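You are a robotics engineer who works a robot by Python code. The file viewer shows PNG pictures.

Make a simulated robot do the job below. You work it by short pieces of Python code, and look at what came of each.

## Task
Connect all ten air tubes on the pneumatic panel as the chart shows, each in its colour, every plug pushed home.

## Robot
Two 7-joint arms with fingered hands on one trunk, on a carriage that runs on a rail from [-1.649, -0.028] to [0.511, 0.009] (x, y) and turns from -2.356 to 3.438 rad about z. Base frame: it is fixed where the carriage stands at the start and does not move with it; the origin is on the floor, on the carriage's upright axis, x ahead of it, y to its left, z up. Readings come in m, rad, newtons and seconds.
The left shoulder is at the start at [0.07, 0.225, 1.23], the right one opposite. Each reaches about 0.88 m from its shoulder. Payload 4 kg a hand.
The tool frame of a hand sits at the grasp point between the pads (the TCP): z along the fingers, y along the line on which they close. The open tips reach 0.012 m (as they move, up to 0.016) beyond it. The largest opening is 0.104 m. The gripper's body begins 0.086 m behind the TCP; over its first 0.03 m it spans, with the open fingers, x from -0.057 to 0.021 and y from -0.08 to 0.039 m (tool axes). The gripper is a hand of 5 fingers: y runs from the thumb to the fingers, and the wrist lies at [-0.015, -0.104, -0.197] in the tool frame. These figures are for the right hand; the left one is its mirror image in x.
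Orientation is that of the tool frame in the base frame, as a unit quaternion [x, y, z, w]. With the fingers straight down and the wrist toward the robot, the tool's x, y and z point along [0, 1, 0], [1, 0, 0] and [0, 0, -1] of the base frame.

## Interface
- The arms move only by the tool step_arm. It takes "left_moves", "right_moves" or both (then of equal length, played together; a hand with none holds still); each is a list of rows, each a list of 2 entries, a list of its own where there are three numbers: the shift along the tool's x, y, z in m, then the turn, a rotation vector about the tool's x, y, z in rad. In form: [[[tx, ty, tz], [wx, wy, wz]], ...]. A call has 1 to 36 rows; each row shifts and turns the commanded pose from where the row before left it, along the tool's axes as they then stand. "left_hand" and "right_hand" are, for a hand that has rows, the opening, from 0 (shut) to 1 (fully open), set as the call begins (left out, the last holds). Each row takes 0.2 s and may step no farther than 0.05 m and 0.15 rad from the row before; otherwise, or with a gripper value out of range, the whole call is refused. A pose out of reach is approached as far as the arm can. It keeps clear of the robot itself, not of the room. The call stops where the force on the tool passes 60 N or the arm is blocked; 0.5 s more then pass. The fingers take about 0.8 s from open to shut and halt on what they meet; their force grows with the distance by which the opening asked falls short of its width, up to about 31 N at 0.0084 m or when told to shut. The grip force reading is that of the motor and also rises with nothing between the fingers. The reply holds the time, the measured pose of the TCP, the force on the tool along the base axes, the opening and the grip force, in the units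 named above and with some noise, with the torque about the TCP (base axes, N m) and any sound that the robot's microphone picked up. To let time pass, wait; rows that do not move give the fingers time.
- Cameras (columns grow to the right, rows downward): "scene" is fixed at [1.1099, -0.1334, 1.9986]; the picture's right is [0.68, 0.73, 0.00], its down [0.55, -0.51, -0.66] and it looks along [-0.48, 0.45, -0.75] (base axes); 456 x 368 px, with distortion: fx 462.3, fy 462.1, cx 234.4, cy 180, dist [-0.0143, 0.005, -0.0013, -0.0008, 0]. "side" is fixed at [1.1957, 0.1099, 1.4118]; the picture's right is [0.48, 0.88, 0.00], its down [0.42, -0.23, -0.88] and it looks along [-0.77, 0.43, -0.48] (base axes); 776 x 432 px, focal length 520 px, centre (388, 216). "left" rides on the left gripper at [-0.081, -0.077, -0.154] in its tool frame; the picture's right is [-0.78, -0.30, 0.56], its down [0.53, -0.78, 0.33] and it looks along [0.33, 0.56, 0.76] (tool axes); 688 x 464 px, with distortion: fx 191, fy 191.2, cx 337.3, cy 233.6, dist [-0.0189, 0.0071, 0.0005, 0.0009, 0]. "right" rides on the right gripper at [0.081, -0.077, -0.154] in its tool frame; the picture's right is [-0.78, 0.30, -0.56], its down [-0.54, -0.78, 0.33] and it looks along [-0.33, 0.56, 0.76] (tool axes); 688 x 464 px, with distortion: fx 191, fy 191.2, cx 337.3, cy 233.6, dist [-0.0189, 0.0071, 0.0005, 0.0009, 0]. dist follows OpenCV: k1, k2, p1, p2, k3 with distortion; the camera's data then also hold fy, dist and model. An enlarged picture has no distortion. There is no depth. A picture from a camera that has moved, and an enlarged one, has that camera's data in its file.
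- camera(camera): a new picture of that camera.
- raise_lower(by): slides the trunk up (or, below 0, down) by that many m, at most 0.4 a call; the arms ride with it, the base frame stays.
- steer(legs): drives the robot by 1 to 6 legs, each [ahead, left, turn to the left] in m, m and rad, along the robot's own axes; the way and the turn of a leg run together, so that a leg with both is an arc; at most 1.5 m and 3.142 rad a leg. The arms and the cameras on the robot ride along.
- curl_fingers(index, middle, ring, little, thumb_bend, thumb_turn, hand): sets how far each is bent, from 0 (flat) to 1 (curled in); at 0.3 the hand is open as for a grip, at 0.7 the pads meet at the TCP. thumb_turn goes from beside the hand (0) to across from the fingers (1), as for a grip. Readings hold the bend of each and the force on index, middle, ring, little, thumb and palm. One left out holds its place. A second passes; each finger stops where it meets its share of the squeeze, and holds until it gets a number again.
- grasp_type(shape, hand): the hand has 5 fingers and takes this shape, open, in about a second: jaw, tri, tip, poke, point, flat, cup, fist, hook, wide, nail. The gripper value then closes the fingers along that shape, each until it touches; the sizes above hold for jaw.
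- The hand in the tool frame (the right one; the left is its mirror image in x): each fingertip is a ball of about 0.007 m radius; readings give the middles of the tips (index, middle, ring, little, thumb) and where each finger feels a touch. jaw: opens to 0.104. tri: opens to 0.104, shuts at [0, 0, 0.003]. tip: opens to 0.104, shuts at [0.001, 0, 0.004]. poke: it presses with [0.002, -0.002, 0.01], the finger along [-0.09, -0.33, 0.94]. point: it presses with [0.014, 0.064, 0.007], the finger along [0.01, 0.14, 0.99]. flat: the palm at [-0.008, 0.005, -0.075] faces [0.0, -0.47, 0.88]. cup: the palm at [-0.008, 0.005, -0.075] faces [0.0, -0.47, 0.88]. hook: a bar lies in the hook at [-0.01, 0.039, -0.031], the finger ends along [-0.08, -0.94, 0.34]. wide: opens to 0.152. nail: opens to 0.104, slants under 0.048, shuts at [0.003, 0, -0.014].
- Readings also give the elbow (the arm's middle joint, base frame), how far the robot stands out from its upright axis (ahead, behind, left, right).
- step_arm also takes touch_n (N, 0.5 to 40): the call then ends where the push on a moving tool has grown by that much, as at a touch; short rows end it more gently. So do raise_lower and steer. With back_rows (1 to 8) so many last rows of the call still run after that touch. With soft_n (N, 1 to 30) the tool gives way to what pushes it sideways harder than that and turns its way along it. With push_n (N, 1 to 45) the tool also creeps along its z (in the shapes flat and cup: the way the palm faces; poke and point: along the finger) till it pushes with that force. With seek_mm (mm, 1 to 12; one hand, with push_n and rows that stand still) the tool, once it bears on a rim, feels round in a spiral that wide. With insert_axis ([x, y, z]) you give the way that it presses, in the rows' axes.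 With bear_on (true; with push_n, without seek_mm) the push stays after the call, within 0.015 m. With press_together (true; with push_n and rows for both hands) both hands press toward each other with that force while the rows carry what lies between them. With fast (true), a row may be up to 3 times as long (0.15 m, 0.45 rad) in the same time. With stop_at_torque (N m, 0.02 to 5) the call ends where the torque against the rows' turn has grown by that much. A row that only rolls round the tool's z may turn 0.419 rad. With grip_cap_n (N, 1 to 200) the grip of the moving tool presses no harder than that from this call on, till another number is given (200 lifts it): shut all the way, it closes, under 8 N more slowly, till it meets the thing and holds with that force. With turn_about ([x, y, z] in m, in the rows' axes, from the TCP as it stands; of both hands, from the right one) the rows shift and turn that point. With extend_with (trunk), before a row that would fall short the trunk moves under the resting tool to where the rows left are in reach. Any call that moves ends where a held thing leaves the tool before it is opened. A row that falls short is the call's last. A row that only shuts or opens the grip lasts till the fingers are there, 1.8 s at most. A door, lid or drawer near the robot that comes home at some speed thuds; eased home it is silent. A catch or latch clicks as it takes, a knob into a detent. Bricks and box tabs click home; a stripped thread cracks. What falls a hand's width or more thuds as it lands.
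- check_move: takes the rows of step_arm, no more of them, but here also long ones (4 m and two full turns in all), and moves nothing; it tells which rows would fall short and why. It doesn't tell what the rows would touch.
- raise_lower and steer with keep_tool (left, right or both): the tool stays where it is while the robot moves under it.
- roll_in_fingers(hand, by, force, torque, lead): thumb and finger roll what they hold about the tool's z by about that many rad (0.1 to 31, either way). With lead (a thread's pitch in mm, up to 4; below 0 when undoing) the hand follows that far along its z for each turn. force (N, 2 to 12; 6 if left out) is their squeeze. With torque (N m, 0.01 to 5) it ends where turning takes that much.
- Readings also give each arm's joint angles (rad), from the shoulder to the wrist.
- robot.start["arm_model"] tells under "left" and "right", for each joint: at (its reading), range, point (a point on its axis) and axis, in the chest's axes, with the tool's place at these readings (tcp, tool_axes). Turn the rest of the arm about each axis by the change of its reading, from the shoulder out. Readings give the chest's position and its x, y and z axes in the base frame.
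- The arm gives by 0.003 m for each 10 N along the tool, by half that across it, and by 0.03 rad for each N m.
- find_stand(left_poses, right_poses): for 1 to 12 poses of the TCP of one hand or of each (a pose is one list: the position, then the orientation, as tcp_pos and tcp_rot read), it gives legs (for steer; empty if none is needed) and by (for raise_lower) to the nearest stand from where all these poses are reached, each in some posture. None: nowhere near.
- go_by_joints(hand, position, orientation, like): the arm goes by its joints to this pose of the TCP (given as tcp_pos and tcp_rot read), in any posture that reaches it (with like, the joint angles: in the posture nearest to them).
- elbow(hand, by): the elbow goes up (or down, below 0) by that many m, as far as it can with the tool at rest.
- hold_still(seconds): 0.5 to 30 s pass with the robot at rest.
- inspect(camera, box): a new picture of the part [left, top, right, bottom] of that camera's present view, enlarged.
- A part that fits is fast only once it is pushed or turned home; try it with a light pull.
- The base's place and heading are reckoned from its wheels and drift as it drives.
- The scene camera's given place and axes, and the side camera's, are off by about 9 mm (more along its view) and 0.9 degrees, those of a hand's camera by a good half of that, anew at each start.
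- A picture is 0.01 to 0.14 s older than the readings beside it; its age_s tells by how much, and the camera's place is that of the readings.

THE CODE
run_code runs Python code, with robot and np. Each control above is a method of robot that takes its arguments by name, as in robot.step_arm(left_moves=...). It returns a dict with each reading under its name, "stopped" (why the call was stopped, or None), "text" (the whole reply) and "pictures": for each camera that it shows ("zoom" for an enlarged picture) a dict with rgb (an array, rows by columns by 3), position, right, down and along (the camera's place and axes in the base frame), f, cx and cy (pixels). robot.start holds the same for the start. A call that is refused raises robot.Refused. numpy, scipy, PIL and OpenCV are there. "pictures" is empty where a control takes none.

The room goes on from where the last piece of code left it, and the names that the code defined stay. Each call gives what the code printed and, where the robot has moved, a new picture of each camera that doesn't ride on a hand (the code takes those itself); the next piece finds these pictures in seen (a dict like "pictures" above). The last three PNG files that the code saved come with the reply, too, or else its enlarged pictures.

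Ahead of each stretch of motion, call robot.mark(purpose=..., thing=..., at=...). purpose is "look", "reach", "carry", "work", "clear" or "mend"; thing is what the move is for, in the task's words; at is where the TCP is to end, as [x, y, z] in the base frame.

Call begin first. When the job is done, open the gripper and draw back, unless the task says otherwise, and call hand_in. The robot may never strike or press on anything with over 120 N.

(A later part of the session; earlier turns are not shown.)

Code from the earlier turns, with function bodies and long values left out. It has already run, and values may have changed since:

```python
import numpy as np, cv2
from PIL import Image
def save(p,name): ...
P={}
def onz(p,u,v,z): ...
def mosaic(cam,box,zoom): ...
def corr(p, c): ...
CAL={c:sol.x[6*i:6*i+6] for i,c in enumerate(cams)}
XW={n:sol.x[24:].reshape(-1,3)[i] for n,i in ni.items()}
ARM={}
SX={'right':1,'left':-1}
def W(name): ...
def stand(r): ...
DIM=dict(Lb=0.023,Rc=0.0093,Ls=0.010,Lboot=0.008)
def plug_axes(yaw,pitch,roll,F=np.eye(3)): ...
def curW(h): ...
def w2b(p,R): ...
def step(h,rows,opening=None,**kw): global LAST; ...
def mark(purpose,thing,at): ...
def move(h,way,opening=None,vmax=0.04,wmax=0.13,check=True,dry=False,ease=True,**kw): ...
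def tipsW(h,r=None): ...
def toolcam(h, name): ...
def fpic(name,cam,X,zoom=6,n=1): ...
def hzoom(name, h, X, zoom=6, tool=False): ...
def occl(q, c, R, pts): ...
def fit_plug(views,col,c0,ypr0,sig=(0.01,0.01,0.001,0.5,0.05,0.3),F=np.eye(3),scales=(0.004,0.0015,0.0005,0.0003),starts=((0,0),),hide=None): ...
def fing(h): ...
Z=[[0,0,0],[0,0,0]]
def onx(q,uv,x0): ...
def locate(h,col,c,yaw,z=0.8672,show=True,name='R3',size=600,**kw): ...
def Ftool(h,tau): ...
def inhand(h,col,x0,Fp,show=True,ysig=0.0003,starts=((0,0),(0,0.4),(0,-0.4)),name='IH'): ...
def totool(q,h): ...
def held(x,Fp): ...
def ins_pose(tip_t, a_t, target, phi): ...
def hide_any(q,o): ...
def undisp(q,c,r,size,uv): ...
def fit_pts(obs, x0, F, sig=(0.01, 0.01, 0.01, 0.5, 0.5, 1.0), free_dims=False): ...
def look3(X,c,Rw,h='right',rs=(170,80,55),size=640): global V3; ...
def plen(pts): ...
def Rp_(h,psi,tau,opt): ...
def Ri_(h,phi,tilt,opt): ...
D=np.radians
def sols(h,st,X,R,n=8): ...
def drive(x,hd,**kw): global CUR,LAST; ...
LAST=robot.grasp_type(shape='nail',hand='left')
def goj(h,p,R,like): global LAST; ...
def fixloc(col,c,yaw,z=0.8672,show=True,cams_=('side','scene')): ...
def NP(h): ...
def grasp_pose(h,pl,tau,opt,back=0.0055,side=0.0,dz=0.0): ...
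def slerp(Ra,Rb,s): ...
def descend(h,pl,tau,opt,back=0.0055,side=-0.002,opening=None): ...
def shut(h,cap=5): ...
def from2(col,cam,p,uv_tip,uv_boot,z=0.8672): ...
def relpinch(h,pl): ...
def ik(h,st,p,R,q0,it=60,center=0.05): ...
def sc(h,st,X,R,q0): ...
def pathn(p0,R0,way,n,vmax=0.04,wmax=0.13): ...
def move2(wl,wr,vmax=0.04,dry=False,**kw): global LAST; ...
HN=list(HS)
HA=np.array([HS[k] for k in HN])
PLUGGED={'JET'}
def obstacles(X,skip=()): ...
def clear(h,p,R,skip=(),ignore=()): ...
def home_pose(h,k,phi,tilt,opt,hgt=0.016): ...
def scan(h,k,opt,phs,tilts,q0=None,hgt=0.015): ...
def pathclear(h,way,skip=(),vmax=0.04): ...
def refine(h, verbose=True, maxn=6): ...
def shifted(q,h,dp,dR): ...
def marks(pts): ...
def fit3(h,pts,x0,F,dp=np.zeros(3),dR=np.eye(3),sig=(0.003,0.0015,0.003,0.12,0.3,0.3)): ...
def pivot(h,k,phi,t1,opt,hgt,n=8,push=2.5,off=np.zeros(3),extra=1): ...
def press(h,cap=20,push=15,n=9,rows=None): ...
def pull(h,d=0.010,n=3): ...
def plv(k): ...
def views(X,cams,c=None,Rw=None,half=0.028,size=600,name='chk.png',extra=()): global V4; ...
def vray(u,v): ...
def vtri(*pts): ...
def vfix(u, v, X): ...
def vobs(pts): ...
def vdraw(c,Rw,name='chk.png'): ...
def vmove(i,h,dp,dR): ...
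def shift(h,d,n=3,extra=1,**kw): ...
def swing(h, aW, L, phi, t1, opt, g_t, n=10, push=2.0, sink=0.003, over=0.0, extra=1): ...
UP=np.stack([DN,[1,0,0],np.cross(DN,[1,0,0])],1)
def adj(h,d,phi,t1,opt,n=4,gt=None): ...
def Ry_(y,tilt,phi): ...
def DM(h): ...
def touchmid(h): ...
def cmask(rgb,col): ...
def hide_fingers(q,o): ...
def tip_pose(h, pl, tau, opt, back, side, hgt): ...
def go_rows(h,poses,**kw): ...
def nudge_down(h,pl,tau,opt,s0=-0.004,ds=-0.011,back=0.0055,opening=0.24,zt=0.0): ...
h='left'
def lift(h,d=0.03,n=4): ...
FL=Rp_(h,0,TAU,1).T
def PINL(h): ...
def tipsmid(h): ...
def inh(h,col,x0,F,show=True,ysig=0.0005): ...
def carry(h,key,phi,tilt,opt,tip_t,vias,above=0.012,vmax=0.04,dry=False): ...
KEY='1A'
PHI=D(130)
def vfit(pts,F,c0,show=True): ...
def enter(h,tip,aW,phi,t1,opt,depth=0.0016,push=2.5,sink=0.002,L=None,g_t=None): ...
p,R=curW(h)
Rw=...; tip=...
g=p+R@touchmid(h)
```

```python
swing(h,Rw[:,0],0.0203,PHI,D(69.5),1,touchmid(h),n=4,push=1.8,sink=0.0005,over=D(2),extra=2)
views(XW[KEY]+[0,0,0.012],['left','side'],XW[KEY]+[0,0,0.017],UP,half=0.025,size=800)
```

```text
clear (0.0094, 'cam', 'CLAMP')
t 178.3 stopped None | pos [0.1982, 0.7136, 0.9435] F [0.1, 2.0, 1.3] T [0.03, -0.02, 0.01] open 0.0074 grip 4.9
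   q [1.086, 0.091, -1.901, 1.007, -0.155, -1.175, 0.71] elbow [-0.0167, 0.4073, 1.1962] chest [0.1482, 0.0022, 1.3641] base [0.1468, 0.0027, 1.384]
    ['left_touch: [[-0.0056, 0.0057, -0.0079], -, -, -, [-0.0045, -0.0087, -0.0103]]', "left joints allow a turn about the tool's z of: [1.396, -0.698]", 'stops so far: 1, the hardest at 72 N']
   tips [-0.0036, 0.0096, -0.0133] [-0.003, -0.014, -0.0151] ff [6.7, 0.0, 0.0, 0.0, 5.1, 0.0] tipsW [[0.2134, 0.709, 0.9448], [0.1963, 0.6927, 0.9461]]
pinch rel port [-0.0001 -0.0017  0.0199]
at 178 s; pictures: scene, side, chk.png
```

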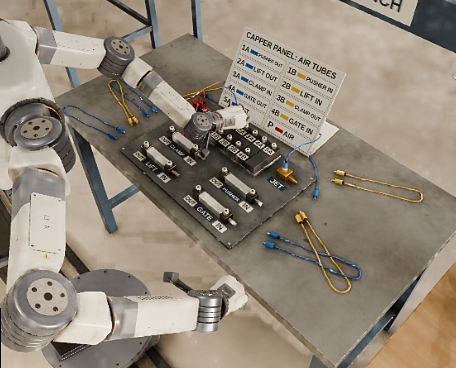

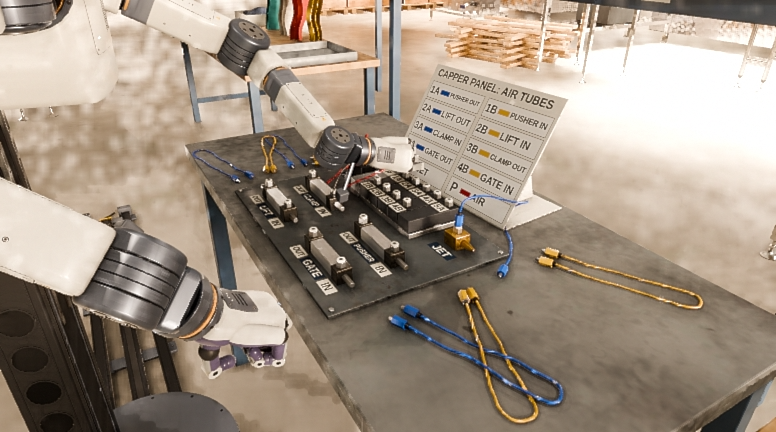

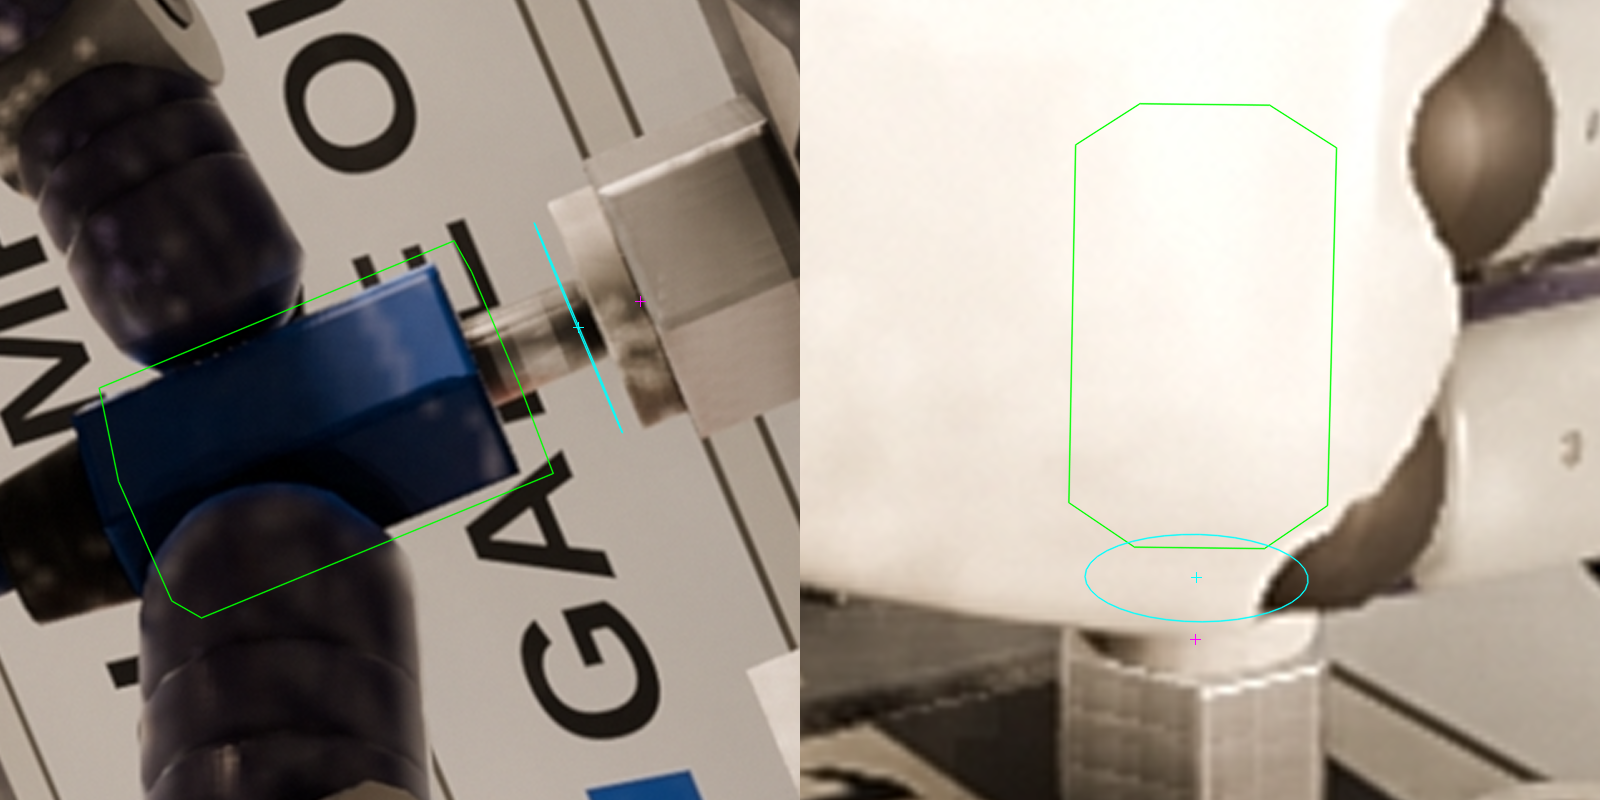

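```python
g_t=touchmid(h); print(g_t)
for ph in (130,136,140,145):
    for t in (66,68,69.5):
        R=Ri_(h,D(ph),D(t),1); p=XW[KEY]+[0,0,0.009]-R@g_t; print(ph,t,clear(h,p,R,skip=(KEY,)))
```

```text
[-0.005  -0.0015 -0.0091]
130 66 (0.0095, 'i_dip', 'p2A')
130 68 (0.0052, 'cam', 'CLAMP')
130 69.5 (0.0008, 'cam', 'CLAMP')
136 66 (0.0103, 'i_mid', 'p2A')
136 68 (0.0096, 'i_mid', 'p2A')
136 69.5 (0.0091, 'i_mid', 'p2A')
140 66 (0.0108, 'i_mid', 'p2A')
140 68 (0.0101, 'i_mid', 'p2A')
140 69.5 (0.0096, 'i_mid', 'p2A')
145 66 (0.0119, 'i_mid', 'p2A')
145 68 (0.0111, 'i_pip', 'p2A')
145 69.5 (0.0104, 'i_pip', 'p2A')
at 178 s; pictures: none, as the robot has not moved
```

```python
PHI=D(137)
ok=press(h,22,18,rows=adj(h,[-0.0003,0.0008,0],PHI,D(69),1,n=3,gt=g_t)+[Z]*7); print(ok)
views(XW[KEY]+[0,0,0.012],['left','side'],XW[KEY]+[0,0,0.012],UP,half=0.025,size=700)
```

```text
t 180.6 stopped None | pos [0.1979, 0.7146, 0.9313] F [-1.4, -0.3, 15.8] T [-0.12, -0.07, -0.04] open 0.0054 grip 22.5
   q [1.035, -0.016, -1.861, 0.813, -0.131, -1.201, 0.719] elbow [0.0182, 0.3913, 1.1869] chest [0.1474, -0.0012, 1.363] base [0.1468, 0.0027, 1.386]
    ['left_touch: [[-0.0015, 0.0047, -0.0079], -, -, -, [-0.0023, -0.0093, -0.0097]]', "left joints allow a turn about the tool's z of: [1.222, -0.524]", 'heard: snap', 'stops so far: 1, the hardest at 72 N']
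   tips [-0.0034, 0.009, -0.0118] [0.0012, -0.0133, -0.0144] ff [21.4, 0.0, 0.0, 0.0, 22.3, 0.0] tipsW [[0.212, 0.7126, 0.9323], [0.1974, 0.6957, 0.9374]]
moved [ -0.3   1.  -12.2]
True
at 181 s; pictures: scene, side, chk.png
```

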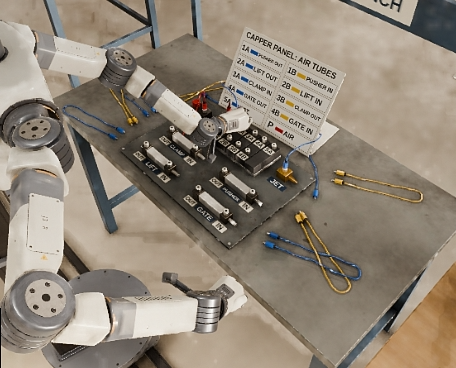

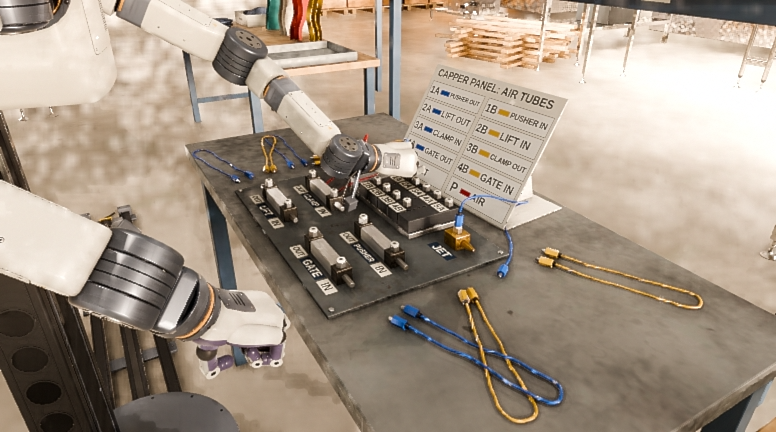

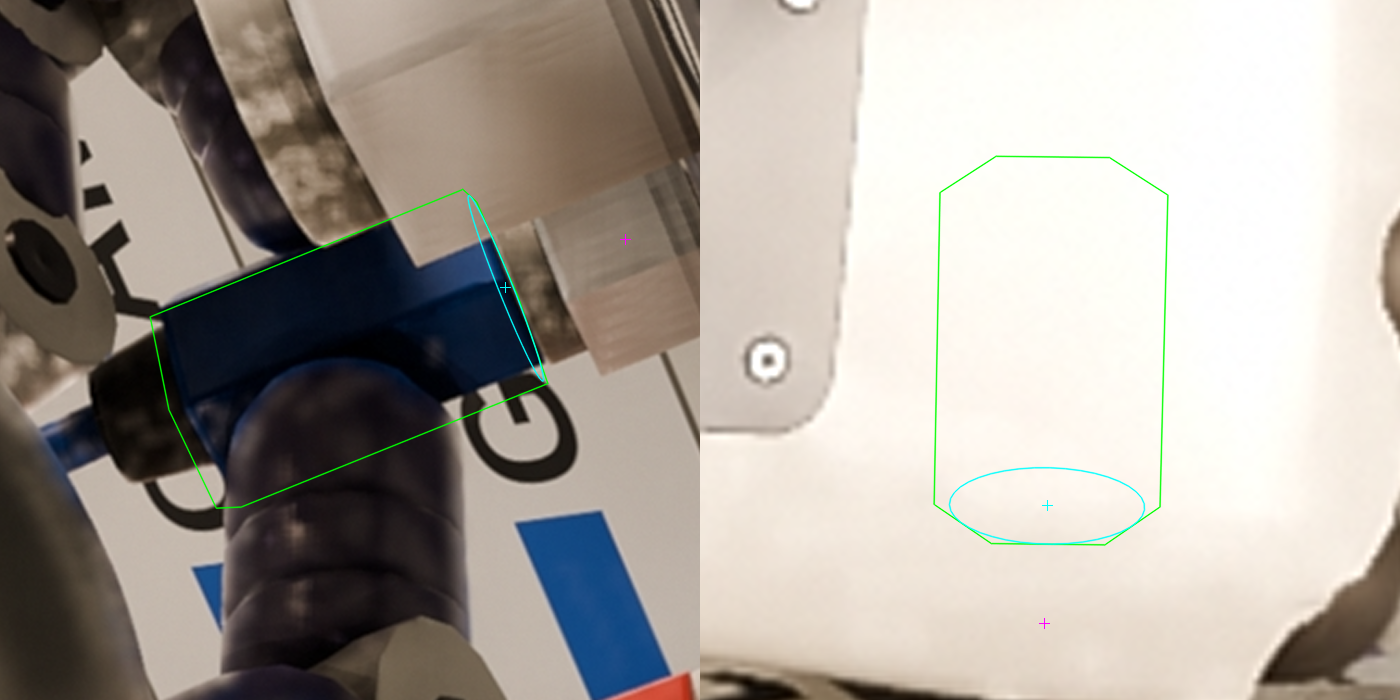

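```python
def pulltest(h):
    d=(max(LAST[h+'_wrist_force'][2],0)+4)/1250
    pull(h,d,4)
    if LAST[h+'_wrist_force'][2]>-2: pull(h,0.003,1)
    return LAST[h+'_wrist_force'][2]<-1.8
print(pulltest(h))
a=mosaic('scene',[110,45,270,150],6); b_=mosaic('side',[240,95,440,190],6); save(a,'a.png'); save(b_,'b.png')
```

```text
t 182.1 stopped None | pos [0.1954, 0.7154, 0.9369] F [-1.3, 0.6, -9.8] T [0.08, 0.09, -0.04] open 0.0029 grip 22.0
   q [1.051, 0.012, -1.852, 0.874, -0.124, -1.229, 0.696] elbow [0.0104, 0.3979, 1.1852] chest [0.1487, 0.0033, 1.3643] base [0.1468, 0.0027, 1.384]
    ['left_touch: [[-0.0052, 0.0042, -0.0076], -, -, -, [-0.0061, -0.0088, -0.0091]]', "left joints allow a turn about the tool's z of: [1.222, -0.524]", 'stops so far: 1, the hardest at 72 N']
moved [-2.5  0.8  5.6]
True
at 182 s; pictures: scene, side, a.png, b.png
```

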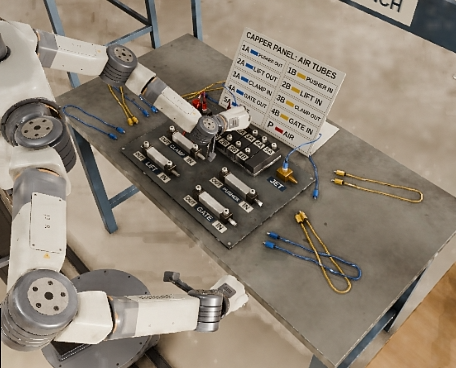

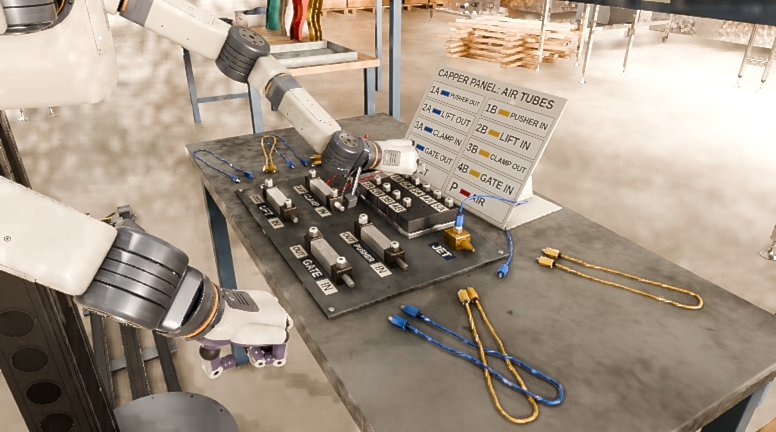

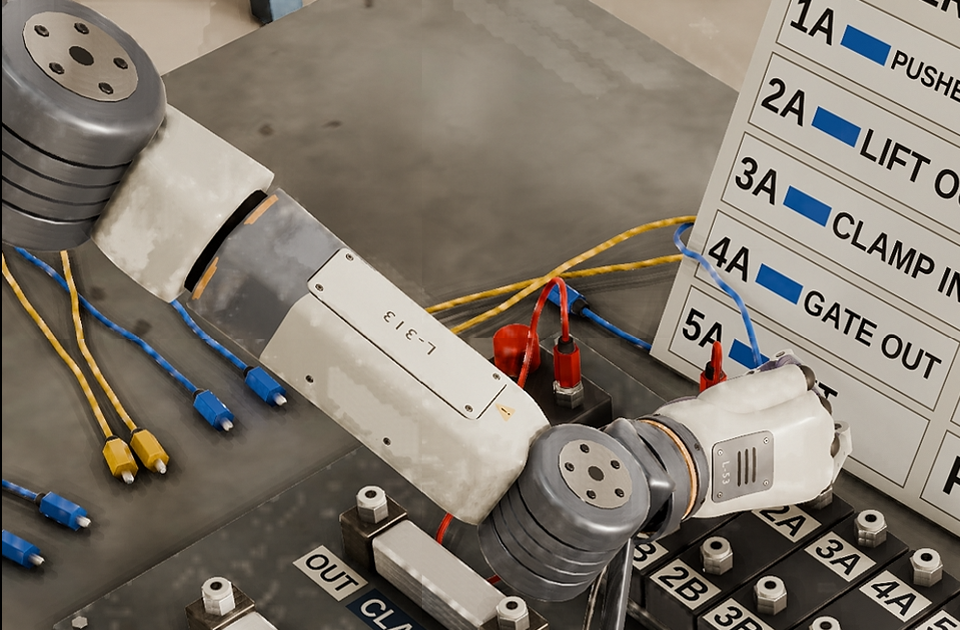

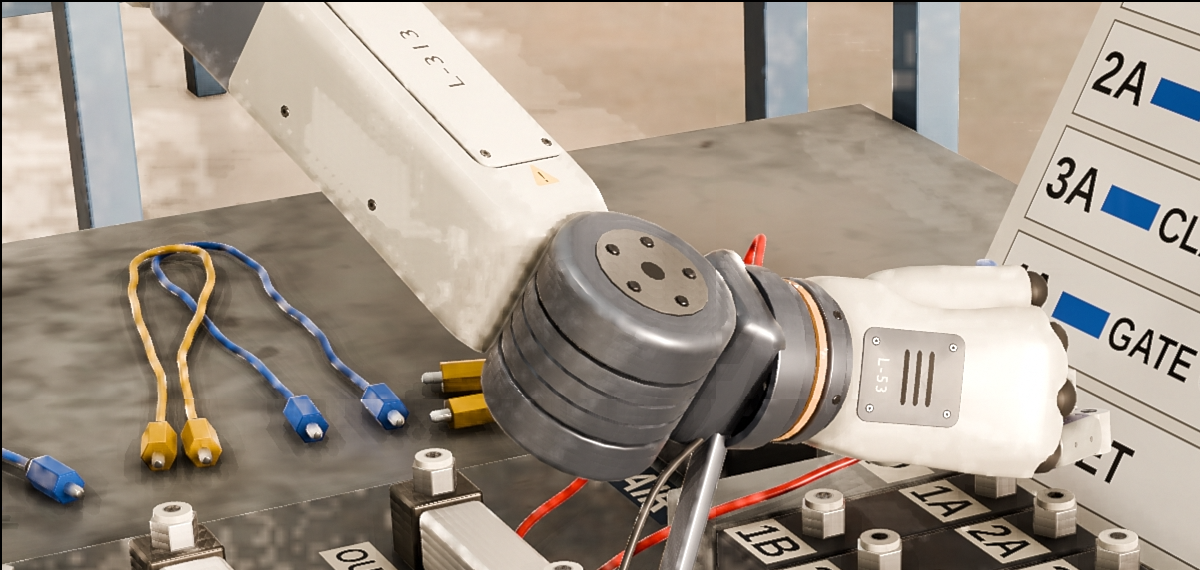

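```python
PLUGGED.add('1A')
q=corr(a,CAL['scene'])
for nm,uv in dict(boot=(592,316),rear=(580,307),front=(552,290),tube=(648,347),y1=(430,310),y2=(455,329),ycross=(552,275),yend=(680,258)).items(): print(nm,onz(q,*uv,0.867).round(3))
q2=corr(b_,CAL['side'])
for nm,uv in dict(yt1=(422,378),yt2=(432,414),yb1=(484,375),yb2=(488,408)).items(): print(nm,onz(q2,*uv,0.867).round(3))
fpic('w4','scene',np.array([-0.03,0.75,0.87]),zoom=6); Image.fromarray(P['w4']['rgb']).resize((1368,1104),Image.BICUBIC).save('a.png')
```

```text
boot [-0.01   0.751  0.867]
rear [-0.022  0.752  0.867]
front [-0.048  0.749  0.867]
tube [0.038 0.758 0.867]
y1 [-0.085  0.678  0.867]
y2 [-0.059  0.678  0.867]
ycross [-0.06   0.759  0.867]
yend [-0.017  0.833  0.867]
yt1 [-0.121  0.583  0.867]
yt2 [-0.077  0.571  0.867]
yb1 [-0.111  0.611  0.867]
yb2 [-0.071  0.597  0.867]
at 182 s; pictures: a.png
```

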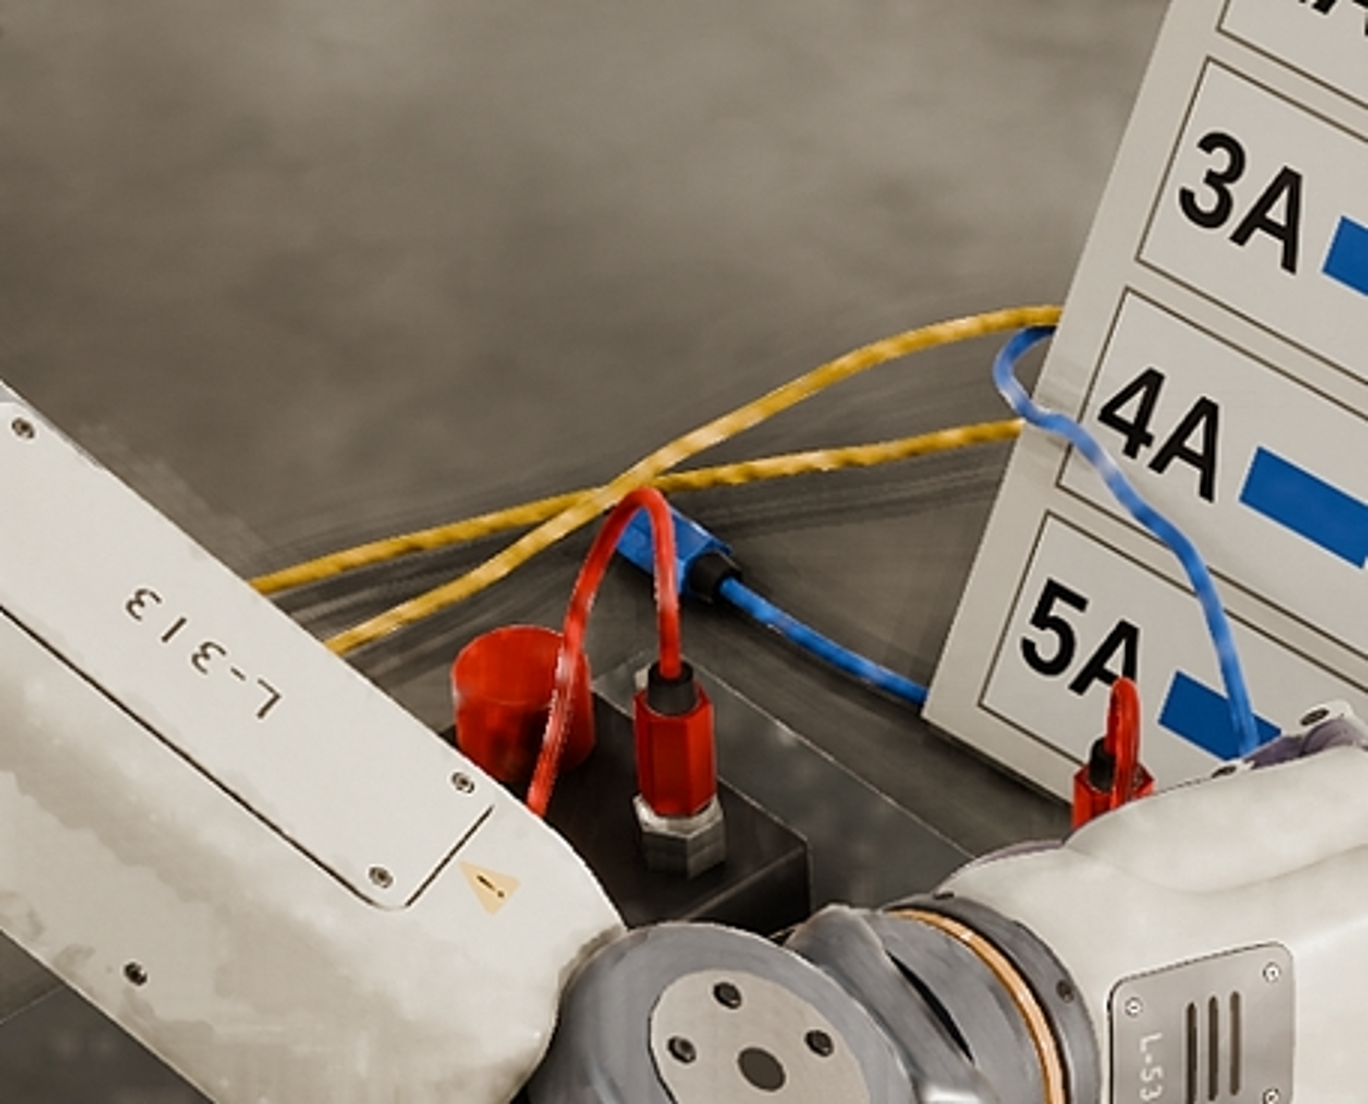

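```python
pl=np.array([-0.034,0.750,0.8672,D(183)])
for tau in (0,8,15,22,28):
    p,R=grasp_pose('left',pl,D(tau),2); q_,e,m,pts=ik('left',stand(LAST),*w2b(p,R),[0.82,0.71,-1.16,0.71,1.95,-0.5,-0.36],it=50)
    X=(HA[:,:3]*[SX['left'],1,1])@R.T+p; ob=obstacles(X)
    print(tau,[(k,HN[(d-HA[:,3]).argmin()],round(float((d-HA[:,3]).min()),3)) for k,d in ob.items() if (d-HA[:,3]).min()<0.03],round(e,3),round(m,2),q_.round(2),'cam',X[-2].round(3))
print(LAST['left_joint angles'],ARM['left']['rng'])
```

```text
0 [('table', 'i_tip', -0.001), ('panel', 't_ip', 0.003)] 0.0 0.81 [ 0.92  0.52 -1.29  0.84  0.64 -0.66  0.91] cam [0.059 0.672 1.015]
8 [('table', 'i_tip', -0.001), ('panel', 't_ip', 0.002), ('pAIR', 'cam', 0.027)] 0.0 0.79 [ 0.94  0.47 -1.31  0.82  0.52 -0.78  0.94] cam [0.079 0.673 1.002]
15 [('table', 'i_tip', -0.001), ('panel', 't_ip', 0.001), ('airblock', 't_meta', 0.026), ('pAIR', 'cam', 0.017)] 0.0 0.75 [ 0.95  0.42 -1.32  0.78  0.43 -0.86  0.94] cam [0.095 0.674 0.989]
22 [('table', 'i_tip', -0.001), ('panel', 't_ip', 0.001), ('airblock', 't_meta', 0.023), ('knob', 'flange', 0.03), ('pAIR', 'cam', 0.013), ('chart', 'i_mcp', 0.024)] 0.0 0.69 [ 0.96  0.36 -1.34  0.72  0.35 -0.94  0.93] cam [0.109 0.675 0.973]
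28 [('table', 'i_tip', -0.002), ('panel', 't_ip', -0.0), ('airblock', 't_meta', 0.02), ('knob', 'flange', 0.024), ('pAIR', 'stalk', 0.014), ('pP', 'cam', 0.021), ('chart', 'i_mcp', 0.018)] 0.0 0.61 [ 0.97  0.3  -1.36  0.65  0.29 -0.99  0.91] cam [0.119 0.675 0.959]
[1.051, 0.012, -1.852, 0.874, -0.124, -1.229, 0.696] [[-1.1519  2.9671]
 [-0.4014  2.5656]
 [-2.5656  2.5656]
 [ 0.0349  2.5133]
 [-2.8623  2.8623]
 [-2.0071  2.0071]
 [-3.002   3.002 ]]
at 182 s; pictures: none, as the robot has not moved
```

```python
def letgo(h,phi,way,opening=0.24,vmax=0.04,dry=False):
    p0,R0=curW(h); b=np.array([np.cos(phi),np.sin(phi),0]); dz=LAST[h+'_wrist_force'][2]/2000
    def mk(p0,R0): return [(p0-0.014*b+[0,0,0.012],R0),(p0-0.035*b+[0,0,0.06],slerp(R0,way[-1][1],0.08))]+[(np.array(w[0]),slerp(R0,way[-1][1],w[1]) if np.isscalar(w[1]) else w[1]) for w in way]
    pc=pathclear(h,mk(p0,R0),skip=(KEY,),vmax=vmax); print('path clear',pc); ok=move(h,mk(p0,R0),vmax=vmax,dry=True)
    if dry: return
    if pc[0]<0.002 or not ok: raise RuntimeError('plan')
    mark('clear','plug in '+KEY,p0-0.035*b+[0,0,0.06])
    step(h,[[[float(v) for v in R0.T@np.array([0,0,min(dz,0)])],[0,0,0]],Z],opening=opening)
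    mark('reach',NEXT,way[-1][0])
    move(h,mk(*curW(h)),vmax=vmax)
pg,Rg=grasp_pose('left',pl,D(18),2,dz=0.075); NEXT='blue plug for PUSHER OUT'
letgo('left',PHI,[((0.09,0.69,1.045),0.55),((-0.01,0.735,1.0),0.93),(pg,Rg)])
hzoom('w1','left',np.array([-0.02,0.77,0.88]),zoom=2.5); Image.fromarray(P['w1']['rgb']).resize((1376,928),Image.BICUBIC).save('a.png')
fpic('w3','side',XW['1A']+[-0.06,0.02,0.02],zoom=5); save(P['w3'],'b.png')
```

```text
path clear (0.0174, 'i_dip', 'p2A', 0)
14 rows; check: every row is in reach
left fingertips at the last pose, as now bent (base frame): [[-0.026, 0.758, 0.941], [-0.021, 0.747, 0.988], [-0.035, 0.744, 1.0], [-0.045, 0.742, 1.008], [-0.024, 0.735, 0.943]]
t 183.2 stopped None | pos [0.1984, 0.7125, 0.9359] F [0.0, 0.4, 0.4] T [0.01, 0.04, 0.03] open 0.0279 grip 0.1
   q [1.044, 0.005, -1.85, 0.859, -0.129, -1.22, 0.702] elbow [0.0107, 0.3967, 1.1891] chest [0.1481, 0.0019, 1.3634] base [0.1468, 0.0027, 1.384]
    ["left joints allow a turn about the tool's z of: [1.222, -0.524]", 'stops so far: 1, the hardest at 72 N']
t 186.4 stopped None | pos [-0.0337, 0.7529, 0.9226] F [0.3, 0.2, 0.5] T [-0.06, 0.01, 0.0] open 0.0255 grip 0.1
   q [0.995, 0.504, -1.251, 1.005, 0.422, -1.08, 0.873] elbow [-0.1568, 0.3943, 1.204] chest [0.1483, 0.0026, 1.3628] base [0.1468, 0.0027, 1.384]
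    ["left joints allow a turn about the tool's z of: [1.222, -0.873]", 'stops so far: 1, the hardest at 72 N']
at 186 s; pictures: scene, side, a.png, b.png
```

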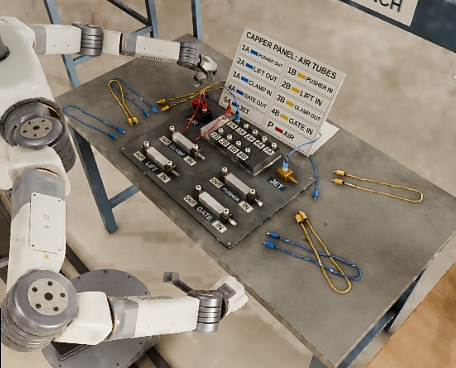

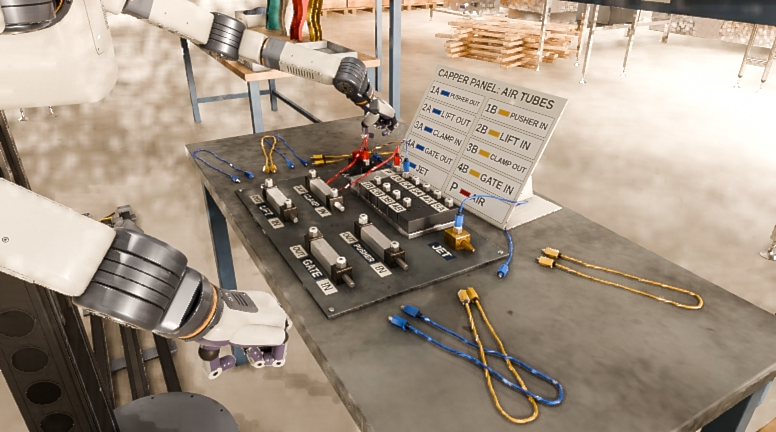

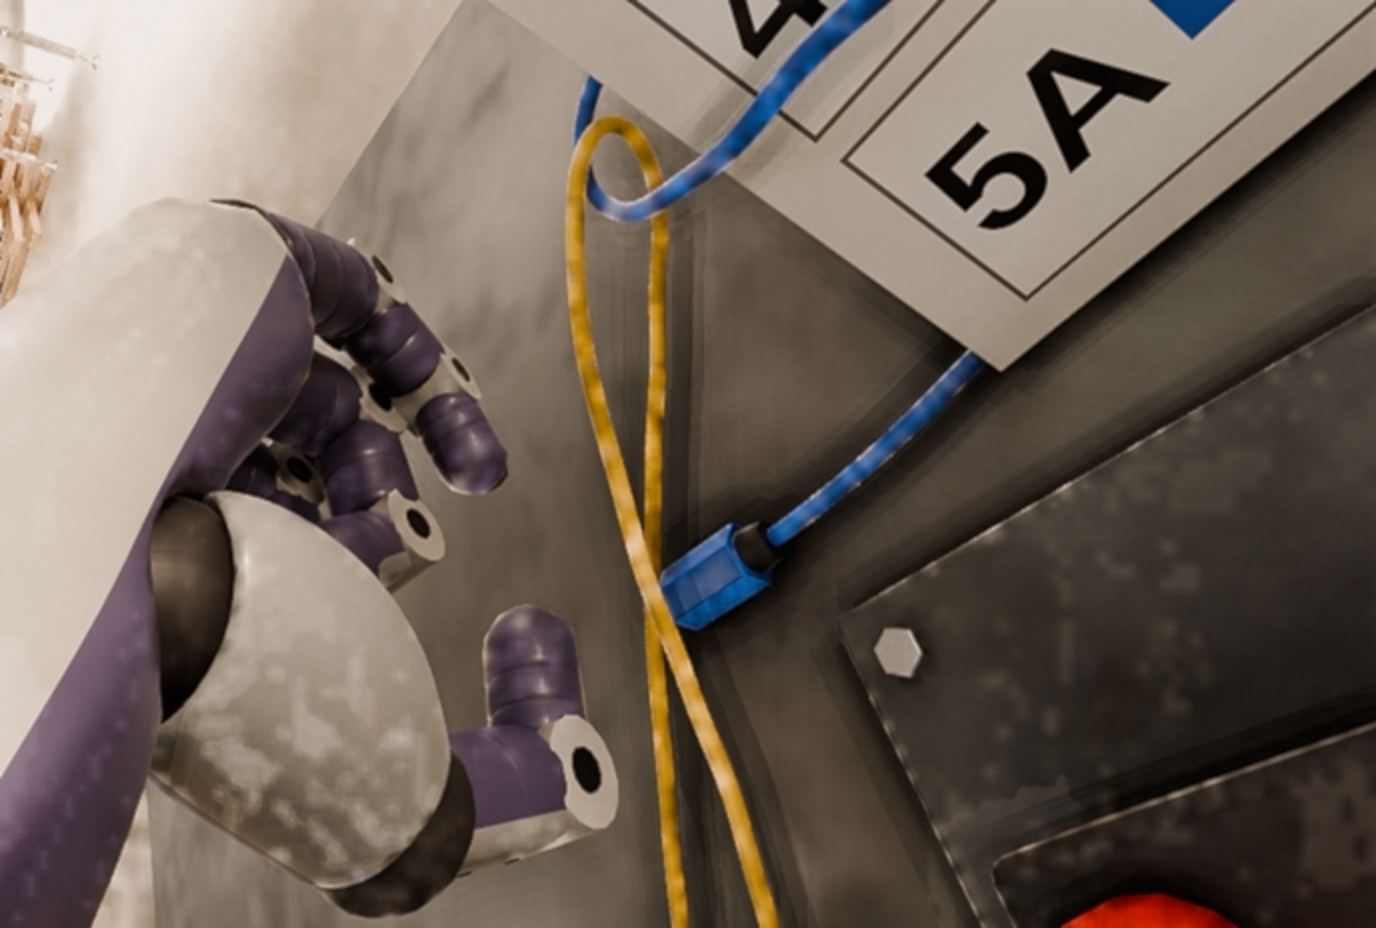

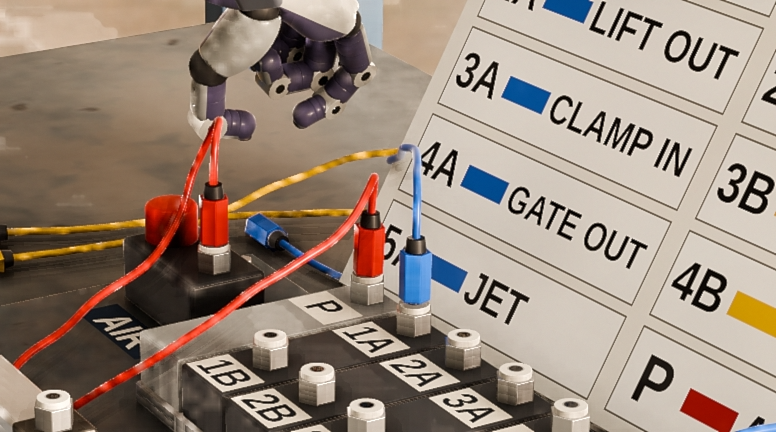

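```python
views(np.array([-0.034,0.750,0.869]),['left','side','scene'],half=0.03,size=640)
```

```text
at 186 s; pictures: chk.png
```

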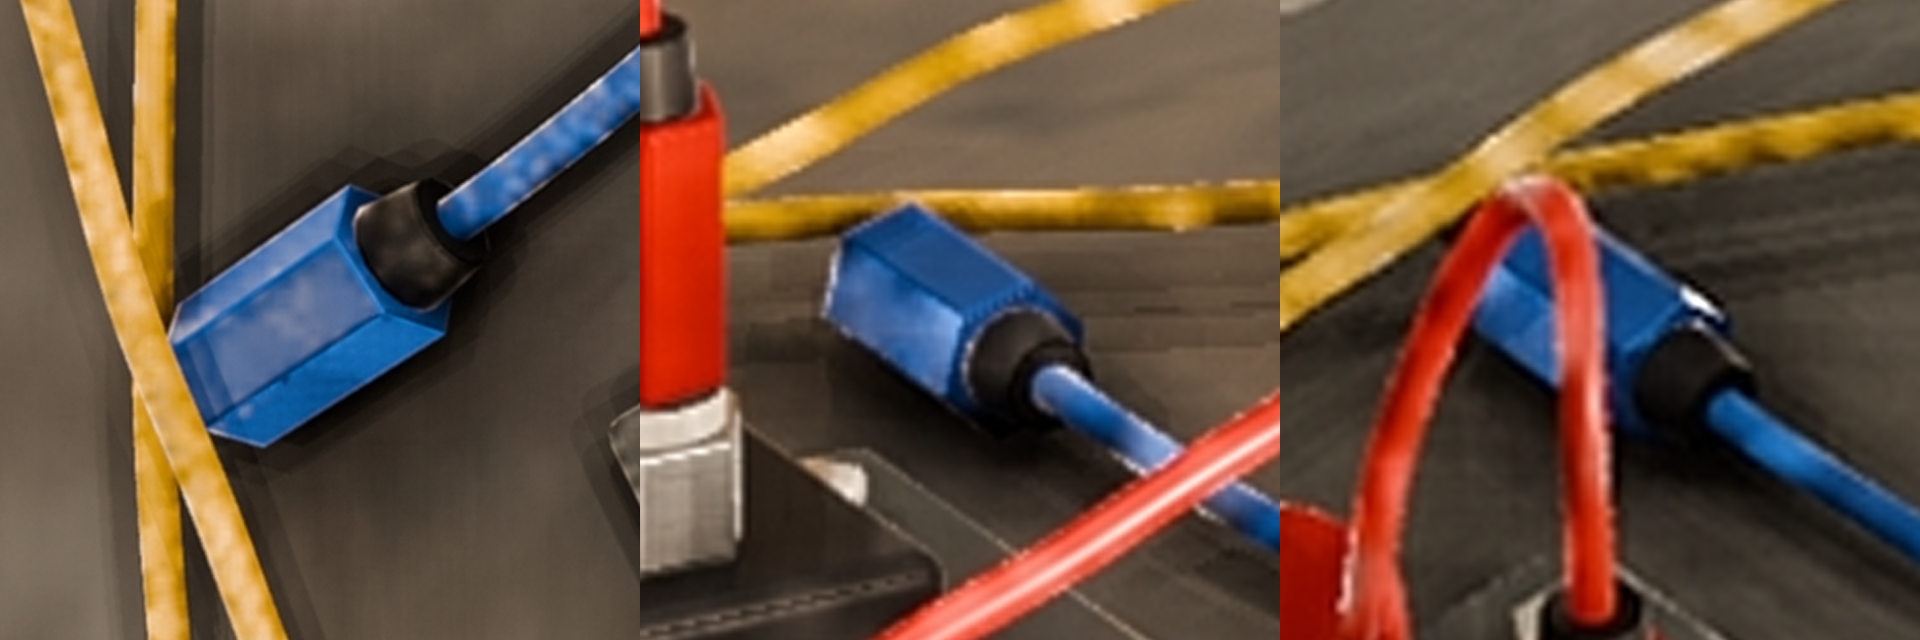

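```python
xx=locate('left','b',np.array([-0.034,0.750,0.867]),D(183))
for back in (0.0055,0.004,0.002):
  for side in (-0.002,0.002):
    p,R=grasp_pose('left',xx,D(18),2,back=back,side=side)
    Xh=HA.copy(); Xh[6:9,1]-=0.005
    X=(Xh[:,:3]*[-1,1,1])@R.T+p; print(back,side,'t_ip',X[8].round(4),'tip',X[6].round(4))
q=W('w1'); print('panel corner',onz(q,842/2,620/2,0.868),onz(q,975/2,900/2,0.868),onz(q,1300/2,352/2,0.868))
```

```text
plug [-0.036   0.7513  0.8672  3.1436  0.0001 -0.033 ] yaw 180.1 err 0.00023
0.0055 -0.002 t_ip [-0.0286  0.7038  0.8743] tip [-0.0299  0.7278  0.8673]
0.0055 0.002 t_ip [-0.0286  0.7078  0.8743] tip [-0.0299  0.7318  0.8673]
0.004 -0.002 t_ip [-0.0301  0.7038  0.8743] tip [-0.0314  0.7278  0.8673]
0.004 0.002 t_ip [-0.0301  0.7078  0.8743] tip [-0.0314  0.7318  0.8673]
0.002 -0.002 t_ip [-0.0321  0.7038  0.8743] tip [-0.0334  0.7278  0.8673]
0.002 0.002 t_ip [-0.0321  0.7078  0.8743] tip [-0.0334  0.7318  0.8673]
panel corner [-0.0109  0.7277  0.868 ] [-0.011  0.675  0.868] [0.0802 0.7303 0.868 ]
at 186 s; pictures: chk.png
```

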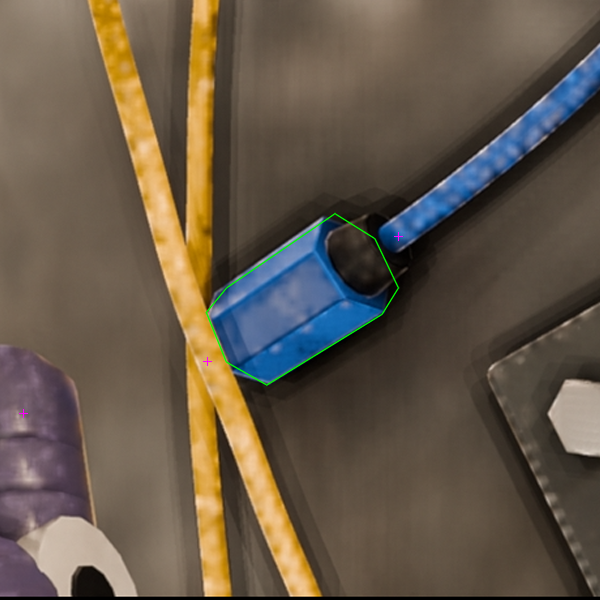

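```python
F0=plug_axes(D(182),0,0)
x,rr=fit_pts(vobs([('rear',350,185),('rear',333,238),('rear',385,313),('rear',446,334),('front',180,303),('front',168,343),('front',209,429),('front',265,446),('boot',457,218),('front',912,202),('front',843,238),('front',825,316),('rear',1030,283),('rear',958,318),('rear',943,393),('rear',1080,322),('boot',1052,385),('boot',1722,405)]),np.r_[xx[:3],0,0,0],F0); print(x,np.degrees(x[3:]),rr)
Rw=plug_axes(*x[3:6],F0); print(Rw[:,0]); vdraw(x[:3],Rw)
```

```text
[-0.0361  0.751   0.8679 -0.0439  0.0278 -0.2816] [ -2.5145   1.593  -16.1372] [[-0.1, 0.1], [-0.0, 0.4], [-0.2, 0.8], [0.0, 0.7], [0.0, -0.1], [-0.7, 1.3], [-0.4, 0.4], [0.3, 0.3], [0.3, 0.4], [0.5, -0.1], [0.1, -0.0], [0.3, 0.4], [0.4, -0.6], [0.3, -0.4], [0.1, 0.4], [1.0, 0.1], [0.5, 0.1], [0.7, 0.4]]
[-0.9996  0.009  -0.0278]
at 186 s; pictures: chk.png
```

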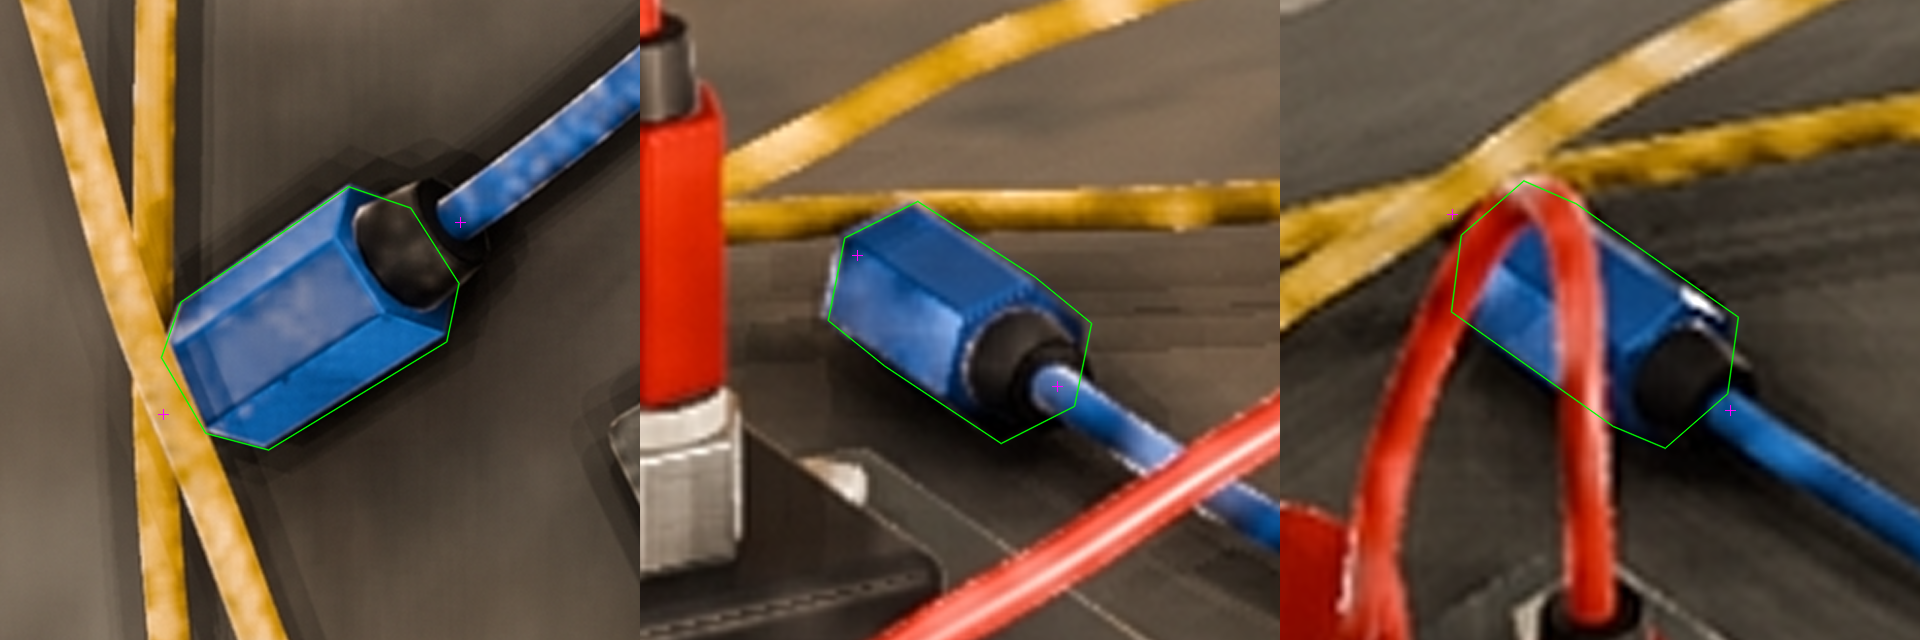

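```python
scan('left','PUSHER_OUT',2,[20,40,60,80,100],[58,66,74],hgt=0.011)
```

```text
left PUSHER_OUT tilt 58 phi 20 (0.0188, 'r_dip', 'PUSHER') ik 0.0 0.46 [ 0.22  0.06 -0.86  1.46 -0.64 -0.66  2.18] elb [-0.05  0.2   1.03]
left PUSHER_OUT tilt 58 phi 40 (0.016, 'r_dip', 'PUSHER') ik 0.0 0.35 [ 0.25 -0.05 -0.98  1.35 -0.9  -1.04  2.55] elb [-0.01  0.2   1.04]
left PUSHER_OUT tilt 58 phi 60 (0.0165, 'r_dip', 'PUSHER') ik 0.0 0.17 [ 0.32 -0.24 -1.02  1.11 -0.99 -1.38  2.79] elb [0.05 0.21 1.06]
left PUSHER_OUT tilt 58 phi 80 (0.0069, 'hypo', 'pGATE_OUT') ik 0.013 0.0 [ 0.44 -0.4  -1.02  0.84 -0.92 -1.65  3.  ] elb [0.11 0.22 1.09]
left PUSHER_OUT tilt 58 phi 100 (0.0025, 'l_mcp', 'pGATE_OUT') ik 0.071 0.0 [ 0.46 -0.4  -0.95  0.91 -0.85 -1.86  3.  ] elb [0.11 0.23 1.09]
left PUSHER_OUT tilt 66 phi 20 (0.0095, 'l_mcp', 'CLAMP') ik 0.0 0.4 [ 0.12 -0.   -0.73  1.4  -0.84 -0.44  2.3 ] elb [-0.04  0.17  1.03]
left PUSHER_OUT tilt 66 phi 40 (0.0114, 'r_dip', 'PUSHER') ik 0.0 0.24 [ 0.22 -0.05 -0.97  1.3  -1.08 -0.95  2.76] elb [-0.01  0.19  1.03]
left PUSHER_OUT tilt 66 phi 60 (0.0095, 'flange', 'pGATE_OUT') ik 0.0 0.04 [ 0.3  -0.23 -1.03  1.06 -1.12 -1.33  2.97] elb [0.05 0.2  1.05]
left PUSHER_OUT tilt 66 phi 80 (-0.0067, 'hypo', 'pGATE_OUT') ik 0.03 0.0 [ 0.32 -0.4  -0.89  0.91 -1.19 -1.55  3.  ] elb [0.1  0.19 1.08]
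left PUSHER_OUT tilt 66 phi 100 (-0.0002, 'l_mcp', 'GATE') ik 0.085 0.0 [ 0.4  -0.4  -0.91  0.94 -1.04 -1.83  3.  ] elb [0.11 0.21 1.08]
left PUSHER_OUT tilt 74 phi 20 (0.0002, 'wrist', 'pLIFT_IN') ik 0.0 0.18 [-0.02 -0.22 -0.39  1.33 -1.05 -0.08  2.25] elb [0.02 0.11 1.03]
left PUSHER_OUT tilt 74 phi 40 (0.0069, 'r_dip', 'PUSHER') ik 0.0 0.0 [ 0.17 -0.08 -0.9   1.23 -1.34 -0.85  3.  ] elb [-0.    0.17  1.03]
left PUSHER_OUT tilt 74 phi 60 (-0.0035, 'flange', 'pGATE_OUT') ik 0.053 0.0 [ 0.21 -0.21 -0.97  1.06 -1.27 -1.25  3.  ] elb [0.04 0.17 1.04]
left PUSHER_OUT tilt 74 phi 80 (-0.0107, 'hypo', 'pGATE_OUT') ik 0.053 0.0 [ 0.24 -0.4  -0.81  0.98 -1.38 -1.48  3.  ] elb [0.1  0.17 1.07]
left PUSHER_OUT tilt 74 phi 100 (-0.0065, 'hypo', 'GATE') ik 0.101 0.0 [ 0.35 -0.4  -0.89  0.96 -1.2  -1.79  3.  ] elb [0.11 0.2  1.08]
at 186 s; pictures: none, as the robot has not moved
```

```python
h='left'; TAU=D(24); pl=np.array([-0.0361,0.751,0.8672,D(179.5)])
mark('reach','blue plug for PUSHER OUT',grasp_pose(h,pl,TAU,2)[0])
descend(h,pl,TAU,2,back=0.0058,side=-0.001)
views(pl[:3],['left','side'],half=0.035,size=700,extra=tipsW(h)[[0,4]]); relpinch(h,pl)
```

```text
t 187.6 stopped None | pos [-0.0365, 0.7493, 0.8742] F [0.3, 0.1, 0.7] T [0.01, -0.03, -0.03] open 0.0255 grip 0.1
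   q [0.97, 0.415, -1.342, 0.843, 0.344, -0.991, 0.883] elbow [-0.1284, 0.3958, 1.1874] chest [0.1483, 0.0026, 1.3625] base [0.1468, 0.0027, 1.384]
    ["left joints allow a turn about the tool's z of: [1.047, -0.698]", 'stops so far: 1, the hardest at 72 N']
t 189.4 stopped stopped in row 6 (left hand): the force on the tool changed by as much as was asked; the commanded pose now lies on the row's line, as far along as the tool got | pos [-0.0365, 0.7504, 0.8579] F [0.2, -0.6, 1.5] T [-0.01, -0.01, 0.0] open 0.0246 grip 0.2
   q [0.953, 0.372, -1.339, 0.747, 0.328, -0.925, 0.878] elbow [-0.1171, 0.3929, 1.1797] chest [0.1483, 0.0023, 1.3625] base [0.1468, 0.0027, 1.384]
    ['left_touch: [[-0.005, 0.0151, -0.0086], -, -, -, -]', "left joints allow a turn about the tool's z of: [0.873, -0.524]", 'stops so far: 1, the hardest at 72 N', "stopped in row 6 (left hand): the force on the tool changed by as much as was asked; the commanded pose now lies on the row's line, as far along as the tool got"]
   tips [-0.0024, 0.0202, -0.0143] [-0.0016, -0.0196, -0.0147] ff [0.6, 0.1, 0.0, 0.0, 0.0, 0.0] tipsW [[-0.0293, 0.77, 0.87], [-0.0303, 0.7302, 0.8707]]
pinch rel. to plug (mm): along -6.3 side -0.8 up 3.1
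at 190 s; pictures: scene, side, chk.png
```

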